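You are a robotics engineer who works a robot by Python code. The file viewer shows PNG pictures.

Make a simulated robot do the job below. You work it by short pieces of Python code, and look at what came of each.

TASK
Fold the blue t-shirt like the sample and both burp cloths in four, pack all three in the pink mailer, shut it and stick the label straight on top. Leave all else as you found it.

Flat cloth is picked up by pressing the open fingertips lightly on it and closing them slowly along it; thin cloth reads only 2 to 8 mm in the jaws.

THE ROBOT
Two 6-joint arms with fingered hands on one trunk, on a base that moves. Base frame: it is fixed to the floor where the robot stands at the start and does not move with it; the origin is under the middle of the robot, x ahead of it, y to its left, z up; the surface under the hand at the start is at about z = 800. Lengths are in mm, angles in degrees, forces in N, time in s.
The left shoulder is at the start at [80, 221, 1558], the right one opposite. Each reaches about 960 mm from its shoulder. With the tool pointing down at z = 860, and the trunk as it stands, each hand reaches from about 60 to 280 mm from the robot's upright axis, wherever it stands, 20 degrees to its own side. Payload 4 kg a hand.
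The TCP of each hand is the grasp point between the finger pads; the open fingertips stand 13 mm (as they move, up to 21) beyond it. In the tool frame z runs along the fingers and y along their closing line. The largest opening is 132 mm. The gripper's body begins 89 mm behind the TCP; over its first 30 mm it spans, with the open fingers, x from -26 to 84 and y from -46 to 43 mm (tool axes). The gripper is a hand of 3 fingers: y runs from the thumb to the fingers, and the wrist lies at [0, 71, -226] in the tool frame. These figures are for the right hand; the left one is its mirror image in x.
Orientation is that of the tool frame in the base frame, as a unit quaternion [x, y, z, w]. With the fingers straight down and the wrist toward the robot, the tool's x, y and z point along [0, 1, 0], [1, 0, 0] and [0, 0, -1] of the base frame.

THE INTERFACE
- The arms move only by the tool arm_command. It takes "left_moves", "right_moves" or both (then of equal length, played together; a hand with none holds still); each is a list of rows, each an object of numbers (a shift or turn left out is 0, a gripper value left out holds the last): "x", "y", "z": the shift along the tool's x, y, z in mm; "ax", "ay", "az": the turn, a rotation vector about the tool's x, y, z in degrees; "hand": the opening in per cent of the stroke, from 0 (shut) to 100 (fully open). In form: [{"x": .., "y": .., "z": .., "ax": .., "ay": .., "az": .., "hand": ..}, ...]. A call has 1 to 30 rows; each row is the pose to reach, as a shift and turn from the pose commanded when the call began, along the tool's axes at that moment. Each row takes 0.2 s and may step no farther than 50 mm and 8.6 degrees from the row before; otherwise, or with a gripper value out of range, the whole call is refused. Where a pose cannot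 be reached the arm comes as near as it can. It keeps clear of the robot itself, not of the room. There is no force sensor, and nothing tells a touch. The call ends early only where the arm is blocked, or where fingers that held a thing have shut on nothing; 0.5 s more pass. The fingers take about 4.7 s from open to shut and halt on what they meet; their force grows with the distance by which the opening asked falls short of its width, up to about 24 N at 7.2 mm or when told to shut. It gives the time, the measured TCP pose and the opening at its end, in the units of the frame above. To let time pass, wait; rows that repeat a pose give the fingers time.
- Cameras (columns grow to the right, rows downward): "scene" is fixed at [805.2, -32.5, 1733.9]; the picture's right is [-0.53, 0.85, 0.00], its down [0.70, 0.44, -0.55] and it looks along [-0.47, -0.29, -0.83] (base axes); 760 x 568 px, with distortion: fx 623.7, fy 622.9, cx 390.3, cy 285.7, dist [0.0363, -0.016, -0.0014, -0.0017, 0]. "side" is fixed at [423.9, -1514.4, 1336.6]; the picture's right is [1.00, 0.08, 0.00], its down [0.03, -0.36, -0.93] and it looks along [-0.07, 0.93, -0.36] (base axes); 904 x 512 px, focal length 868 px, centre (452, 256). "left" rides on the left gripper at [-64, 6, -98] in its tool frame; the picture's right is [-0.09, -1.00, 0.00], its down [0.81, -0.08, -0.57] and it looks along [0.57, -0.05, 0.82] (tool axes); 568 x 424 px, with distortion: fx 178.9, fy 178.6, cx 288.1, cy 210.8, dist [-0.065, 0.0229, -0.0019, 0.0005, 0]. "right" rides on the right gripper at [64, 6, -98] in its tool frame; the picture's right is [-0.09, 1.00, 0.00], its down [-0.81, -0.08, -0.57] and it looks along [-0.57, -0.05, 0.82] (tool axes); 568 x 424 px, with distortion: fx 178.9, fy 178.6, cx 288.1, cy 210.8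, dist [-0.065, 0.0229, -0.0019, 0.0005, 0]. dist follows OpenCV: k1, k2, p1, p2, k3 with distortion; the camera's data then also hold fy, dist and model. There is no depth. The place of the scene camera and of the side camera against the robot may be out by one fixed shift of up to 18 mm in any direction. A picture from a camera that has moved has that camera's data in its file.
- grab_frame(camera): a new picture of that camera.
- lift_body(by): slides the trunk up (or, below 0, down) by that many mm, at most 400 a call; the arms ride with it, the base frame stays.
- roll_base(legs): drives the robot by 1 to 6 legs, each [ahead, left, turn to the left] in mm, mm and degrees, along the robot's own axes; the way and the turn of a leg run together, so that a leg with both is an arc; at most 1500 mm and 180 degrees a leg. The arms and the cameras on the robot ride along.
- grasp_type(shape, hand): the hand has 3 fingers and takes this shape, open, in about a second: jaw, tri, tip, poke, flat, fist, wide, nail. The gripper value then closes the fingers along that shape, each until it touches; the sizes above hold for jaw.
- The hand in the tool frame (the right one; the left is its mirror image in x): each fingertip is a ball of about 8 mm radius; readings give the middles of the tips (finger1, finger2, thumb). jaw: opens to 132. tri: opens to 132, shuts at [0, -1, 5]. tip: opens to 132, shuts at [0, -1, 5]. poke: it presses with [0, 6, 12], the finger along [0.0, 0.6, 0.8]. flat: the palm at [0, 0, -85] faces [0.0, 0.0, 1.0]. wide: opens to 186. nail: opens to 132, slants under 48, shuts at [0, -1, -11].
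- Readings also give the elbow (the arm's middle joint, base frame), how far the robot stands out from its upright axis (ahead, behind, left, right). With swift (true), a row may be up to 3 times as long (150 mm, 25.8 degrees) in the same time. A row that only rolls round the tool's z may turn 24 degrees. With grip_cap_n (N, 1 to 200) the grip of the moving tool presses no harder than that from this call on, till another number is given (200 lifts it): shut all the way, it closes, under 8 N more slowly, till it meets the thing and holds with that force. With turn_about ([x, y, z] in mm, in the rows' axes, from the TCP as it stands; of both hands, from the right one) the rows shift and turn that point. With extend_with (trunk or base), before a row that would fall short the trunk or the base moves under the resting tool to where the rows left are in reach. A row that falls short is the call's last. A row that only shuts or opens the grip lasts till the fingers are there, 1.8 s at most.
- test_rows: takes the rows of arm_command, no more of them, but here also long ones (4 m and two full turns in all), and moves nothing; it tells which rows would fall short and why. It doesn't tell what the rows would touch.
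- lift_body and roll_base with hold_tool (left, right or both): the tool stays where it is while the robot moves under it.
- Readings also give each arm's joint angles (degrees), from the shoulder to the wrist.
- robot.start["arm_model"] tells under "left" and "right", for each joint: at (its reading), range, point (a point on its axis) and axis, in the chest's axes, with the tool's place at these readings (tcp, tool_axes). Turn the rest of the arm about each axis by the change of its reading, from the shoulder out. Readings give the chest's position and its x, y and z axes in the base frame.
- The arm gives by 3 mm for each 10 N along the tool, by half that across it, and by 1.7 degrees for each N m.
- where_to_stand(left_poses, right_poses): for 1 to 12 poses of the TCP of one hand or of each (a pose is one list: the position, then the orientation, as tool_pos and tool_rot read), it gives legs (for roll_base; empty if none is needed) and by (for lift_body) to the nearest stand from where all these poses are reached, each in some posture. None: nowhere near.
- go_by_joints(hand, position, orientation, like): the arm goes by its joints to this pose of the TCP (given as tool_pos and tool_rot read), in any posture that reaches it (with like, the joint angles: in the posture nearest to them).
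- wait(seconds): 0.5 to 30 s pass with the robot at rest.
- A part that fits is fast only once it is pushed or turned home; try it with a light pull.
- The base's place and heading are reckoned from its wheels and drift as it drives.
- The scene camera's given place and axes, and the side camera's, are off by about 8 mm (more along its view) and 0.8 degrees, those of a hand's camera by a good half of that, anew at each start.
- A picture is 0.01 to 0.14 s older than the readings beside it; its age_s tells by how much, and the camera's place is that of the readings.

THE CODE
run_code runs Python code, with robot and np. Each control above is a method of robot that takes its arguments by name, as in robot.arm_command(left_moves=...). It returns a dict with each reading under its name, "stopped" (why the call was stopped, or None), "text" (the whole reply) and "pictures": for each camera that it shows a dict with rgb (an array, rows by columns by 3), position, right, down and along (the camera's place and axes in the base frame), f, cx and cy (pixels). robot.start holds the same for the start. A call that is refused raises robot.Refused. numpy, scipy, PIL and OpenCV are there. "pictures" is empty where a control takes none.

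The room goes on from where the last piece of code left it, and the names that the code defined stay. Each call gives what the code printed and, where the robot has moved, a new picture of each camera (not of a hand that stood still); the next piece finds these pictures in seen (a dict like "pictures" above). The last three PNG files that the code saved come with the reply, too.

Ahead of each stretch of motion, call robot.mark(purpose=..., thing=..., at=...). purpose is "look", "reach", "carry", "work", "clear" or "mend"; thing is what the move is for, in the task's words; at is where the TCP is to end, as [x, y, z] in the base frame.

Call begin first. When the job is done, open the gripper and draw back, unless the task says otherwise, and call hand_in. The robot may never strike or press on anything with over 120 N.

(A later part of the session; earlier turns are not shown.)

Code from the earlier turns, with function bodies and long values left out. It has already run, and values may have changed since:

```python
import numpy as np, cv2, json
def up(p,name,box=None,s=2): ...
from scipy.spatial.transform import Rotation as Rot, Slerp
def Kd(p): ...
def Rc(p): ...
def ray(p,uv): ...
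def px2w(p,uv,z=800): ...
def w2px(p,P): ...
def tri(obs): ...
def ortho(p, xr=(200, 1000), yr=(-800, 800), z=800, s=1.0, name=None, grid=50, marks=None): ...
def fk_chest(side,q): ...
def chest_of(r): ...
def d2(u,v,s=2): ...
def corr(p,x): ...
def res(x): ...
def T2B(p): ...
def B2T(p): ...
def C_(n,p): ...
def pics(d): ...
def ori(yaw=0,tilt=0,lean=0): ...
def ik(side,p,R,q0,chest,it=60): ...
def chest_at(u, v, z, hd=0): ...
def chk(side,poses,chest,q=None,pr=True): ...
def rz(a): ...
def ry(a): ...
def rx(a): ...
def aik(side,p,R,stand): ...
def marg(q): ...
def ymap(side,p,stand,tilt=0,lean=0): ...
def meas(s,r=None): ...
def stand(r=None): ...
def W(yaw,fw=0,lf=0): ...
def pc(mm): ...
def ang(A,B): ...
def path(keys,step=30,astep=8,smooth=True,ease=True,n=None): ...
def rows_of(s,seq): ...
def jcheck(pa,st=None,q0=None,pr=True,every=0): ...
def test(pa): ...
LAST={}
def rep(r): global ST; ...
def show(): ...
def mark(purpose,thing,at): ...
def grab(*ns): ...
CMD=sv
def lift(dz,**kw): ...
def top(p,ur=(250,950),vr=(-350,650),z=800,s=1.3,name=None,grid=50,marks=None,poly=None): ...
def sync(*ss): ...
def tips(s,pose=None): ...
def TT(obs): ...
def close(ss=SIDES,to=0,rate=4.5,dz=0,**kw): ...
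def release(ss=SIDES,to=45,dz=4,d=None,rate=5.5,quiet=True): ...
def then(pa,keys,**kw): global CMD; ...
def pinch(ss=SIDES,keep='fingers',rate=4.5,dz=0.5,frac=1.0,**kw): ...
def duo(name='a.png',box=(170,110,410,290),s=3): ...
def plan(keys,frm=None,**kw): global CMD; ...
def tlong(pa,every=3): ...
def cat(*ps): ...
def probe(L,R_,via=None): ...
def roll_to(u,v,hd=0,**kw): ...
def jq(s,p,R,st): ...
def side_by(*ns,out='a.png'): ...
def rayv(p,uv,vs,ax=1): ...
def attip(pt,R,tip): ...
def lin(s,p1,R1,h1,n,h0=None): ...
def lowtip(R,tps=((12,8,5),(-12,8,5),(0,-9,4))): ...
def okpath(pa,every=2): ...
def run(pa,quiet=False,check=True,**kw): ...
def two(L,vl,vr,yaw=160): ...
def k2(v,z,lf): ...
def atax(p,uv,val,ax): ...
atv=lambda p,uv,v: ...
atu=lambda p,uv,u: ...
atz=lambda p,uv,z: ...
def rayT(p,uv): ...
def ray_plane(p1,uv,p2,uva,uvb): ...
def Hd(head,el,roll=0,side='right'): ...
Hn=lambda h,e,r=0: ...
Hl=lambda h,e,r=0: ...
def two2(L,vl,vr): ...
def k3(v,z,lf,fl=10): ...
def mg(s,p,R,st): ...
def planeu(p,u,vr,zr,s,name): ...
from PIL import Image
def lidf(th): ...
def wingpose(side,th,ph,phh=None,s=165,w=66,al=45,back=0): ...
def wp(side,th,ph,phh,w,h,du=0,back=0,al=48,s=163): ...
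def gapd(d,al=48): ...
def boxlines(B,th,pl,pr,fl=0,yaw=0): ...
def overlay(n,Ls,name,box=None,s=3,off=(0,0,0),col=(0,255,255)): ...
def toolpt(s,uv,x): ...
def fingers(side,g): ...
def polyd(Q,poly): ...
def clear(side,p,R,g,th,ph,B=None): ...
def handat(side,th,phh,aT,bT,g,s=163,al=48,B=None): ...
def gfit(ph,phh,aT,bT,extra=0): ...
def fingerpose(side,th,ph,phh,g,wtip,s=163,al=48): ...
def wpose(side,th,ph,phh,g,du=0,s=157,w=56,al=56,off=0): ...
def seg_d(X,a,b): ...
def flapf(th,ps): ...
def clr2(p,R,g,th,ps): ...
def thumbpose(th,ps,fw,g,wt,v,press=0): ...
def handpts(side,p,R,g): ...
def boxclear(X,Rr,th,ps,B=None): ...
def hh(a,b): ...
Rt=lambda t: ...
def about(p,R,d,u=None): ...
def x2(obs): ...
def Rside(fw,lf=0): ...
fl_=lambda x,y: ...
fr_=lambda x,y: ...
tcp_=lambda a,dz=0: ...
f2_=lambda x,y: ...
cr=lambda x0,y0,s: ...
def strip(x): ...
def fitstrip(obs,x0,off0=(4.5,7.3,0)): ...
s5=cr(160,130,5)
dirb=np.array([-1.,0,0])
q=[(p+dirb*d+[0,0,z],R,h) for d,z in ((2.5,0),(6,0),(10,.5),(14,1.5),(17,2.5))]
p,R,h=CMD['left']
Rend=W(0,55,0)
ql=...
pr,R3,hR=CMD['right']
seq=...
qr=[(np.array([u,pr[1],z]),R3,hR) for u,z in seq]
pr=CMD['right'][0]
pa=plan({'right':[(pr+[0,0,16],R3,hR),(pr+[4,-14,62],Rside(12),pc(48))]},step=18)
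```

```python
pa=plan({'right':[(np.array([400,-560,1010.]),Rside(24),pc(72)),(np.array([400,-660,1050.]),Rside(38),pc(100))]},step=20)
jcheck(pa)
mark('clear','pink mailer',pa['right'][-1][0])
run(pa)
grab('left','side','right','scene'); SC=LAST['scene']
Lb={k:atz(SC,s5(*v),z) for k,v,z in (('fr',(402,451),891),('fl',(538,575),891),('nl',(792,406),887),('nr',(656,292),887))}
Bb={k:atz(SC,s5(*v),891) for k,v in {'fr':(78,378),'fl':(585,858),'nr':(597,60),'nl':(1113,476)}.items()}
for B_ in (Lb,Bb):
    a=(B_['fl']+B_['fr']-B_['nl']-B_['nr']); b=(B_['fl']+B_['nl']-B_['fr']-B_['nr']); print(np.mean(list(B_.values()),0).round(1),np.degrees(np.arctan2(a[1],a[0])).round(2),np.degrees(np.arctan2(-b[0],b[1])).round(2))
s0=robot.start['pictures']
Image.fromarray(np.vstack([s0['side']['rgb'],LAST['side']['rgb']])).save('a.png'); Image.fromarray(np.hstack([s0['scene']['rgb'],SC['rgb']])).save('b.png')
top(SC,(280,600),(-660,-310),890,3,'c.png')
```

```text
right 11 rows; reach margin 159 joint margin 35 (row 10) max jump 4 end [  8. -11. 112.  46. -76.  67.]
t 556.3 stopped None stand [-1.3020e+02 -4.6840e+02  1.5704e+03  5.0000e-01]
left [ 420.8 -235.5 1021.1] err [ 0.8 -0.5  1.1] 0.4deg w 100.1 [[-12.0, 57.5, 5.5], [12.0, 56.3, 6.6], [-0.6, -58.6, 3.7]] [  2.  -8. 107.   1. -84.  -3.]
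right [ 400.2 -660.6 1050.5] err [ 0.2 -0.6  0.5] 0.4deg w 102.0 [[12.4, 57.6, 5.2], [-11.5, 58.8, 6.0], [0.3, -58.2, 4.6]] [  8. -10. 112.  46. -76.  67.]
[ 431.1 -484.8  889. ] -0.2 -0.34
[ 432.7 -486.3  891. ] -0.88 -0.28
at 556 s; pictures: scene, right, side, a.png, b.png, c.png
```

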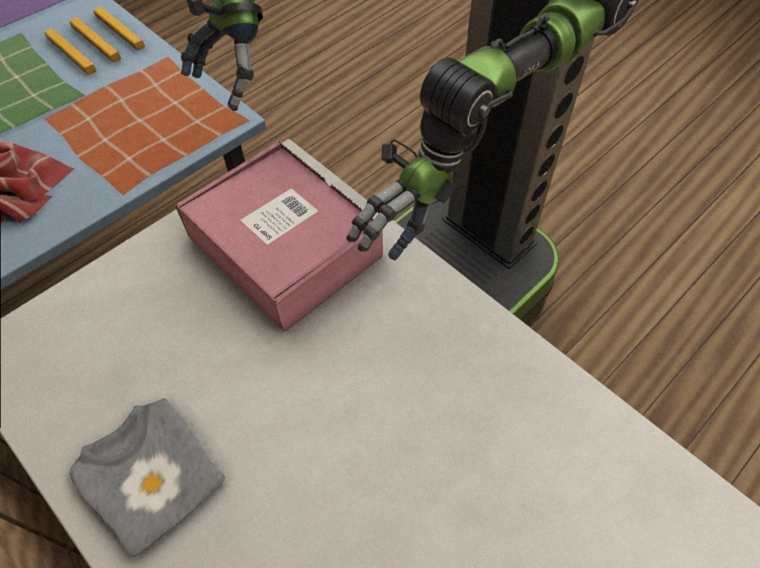

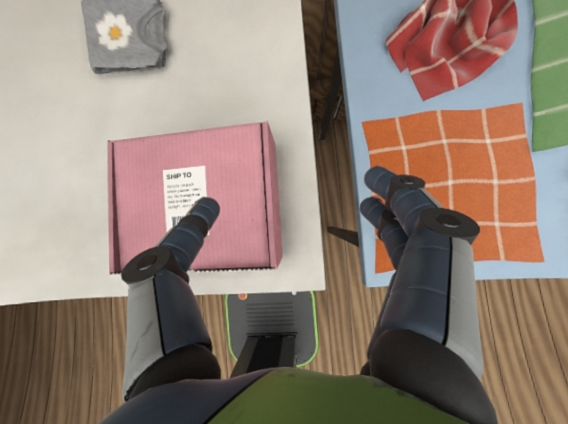

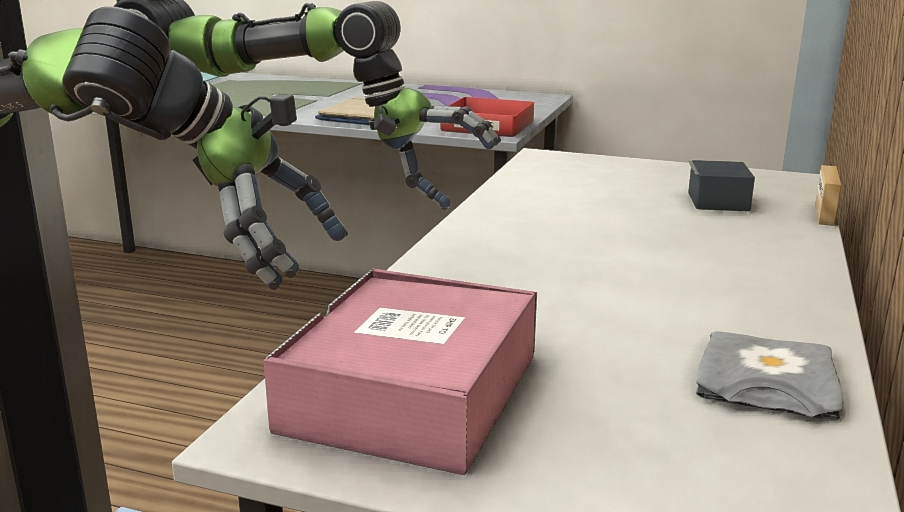

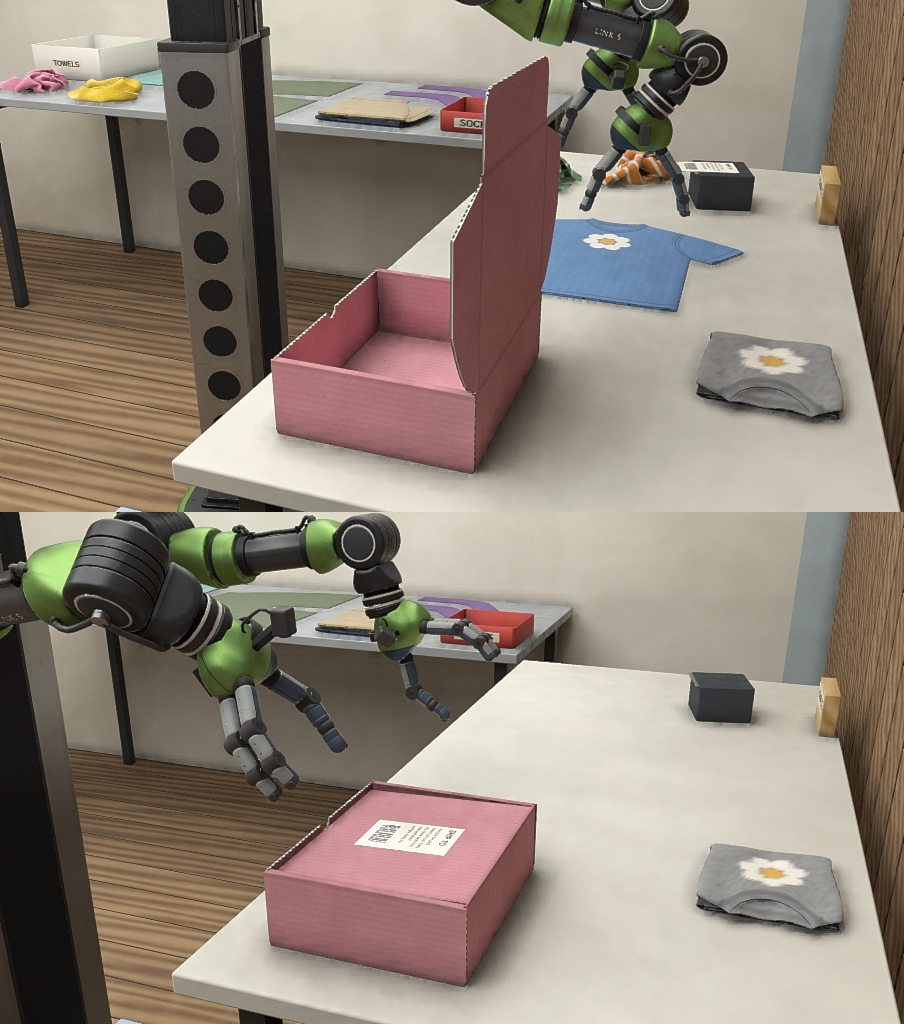

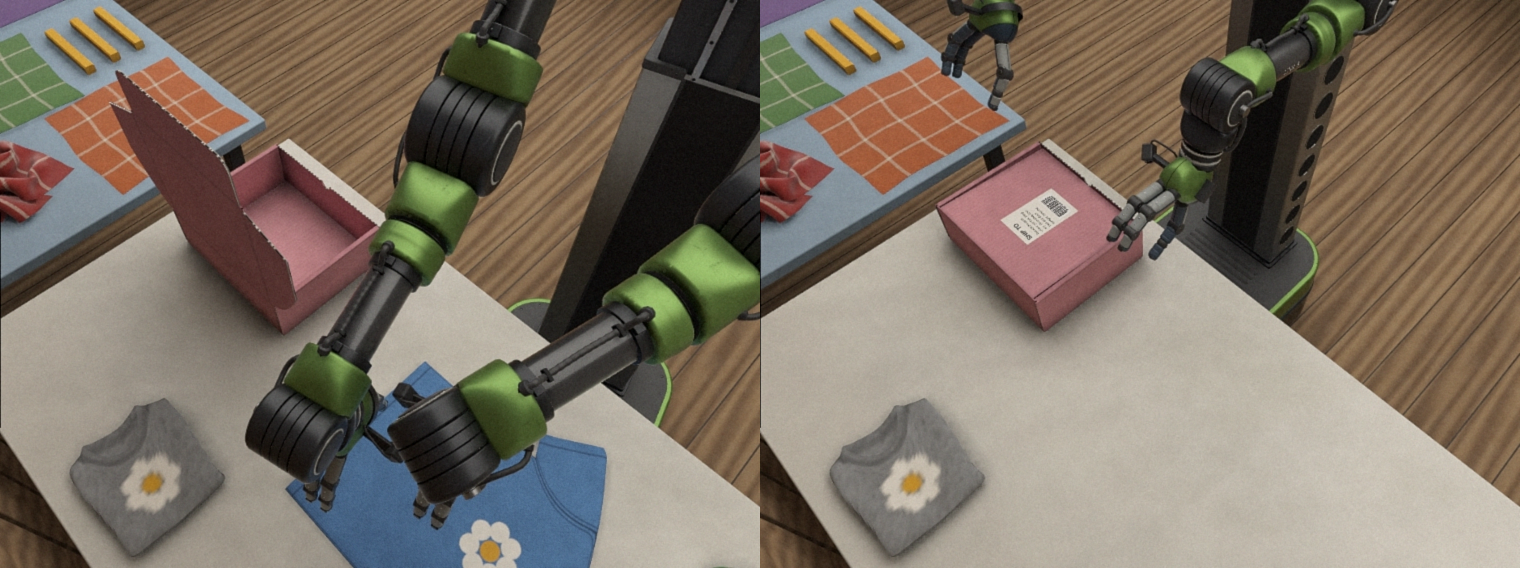

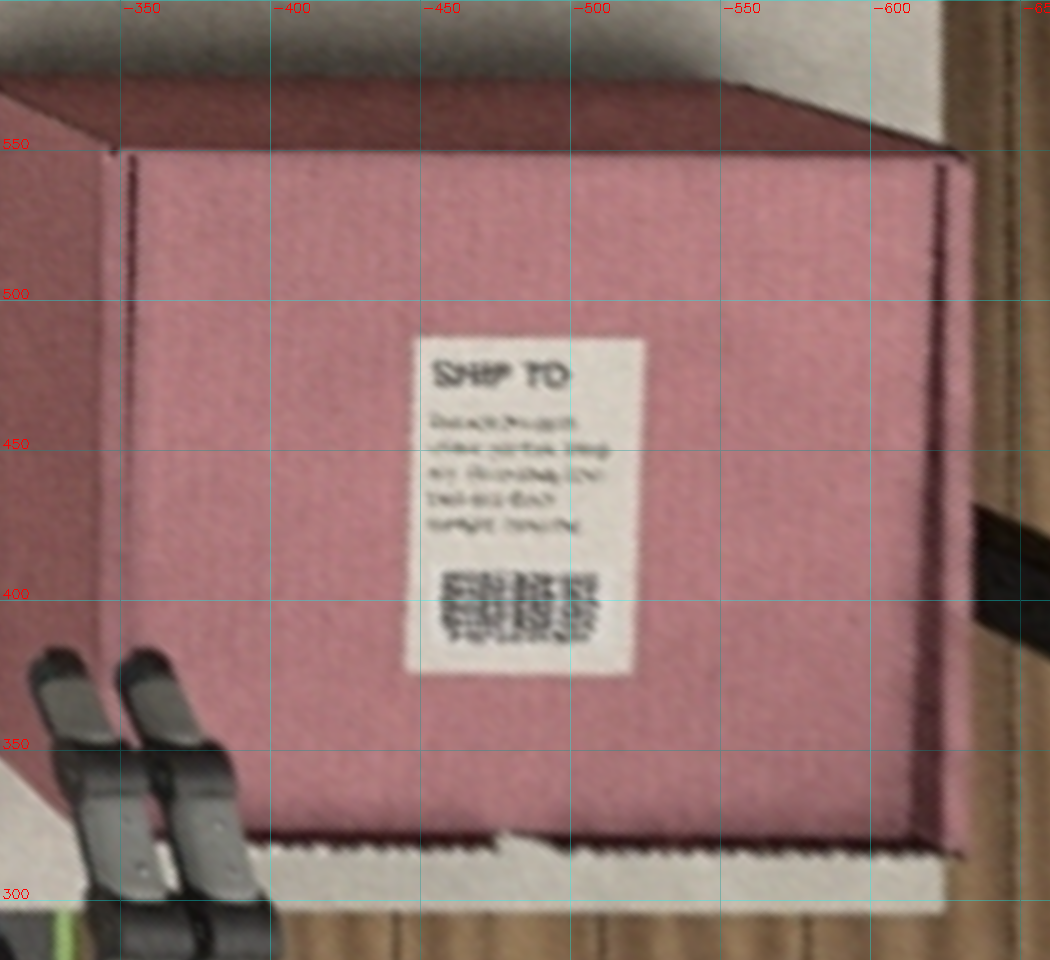

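Request:
hand_in()

```text
Handed in.
```

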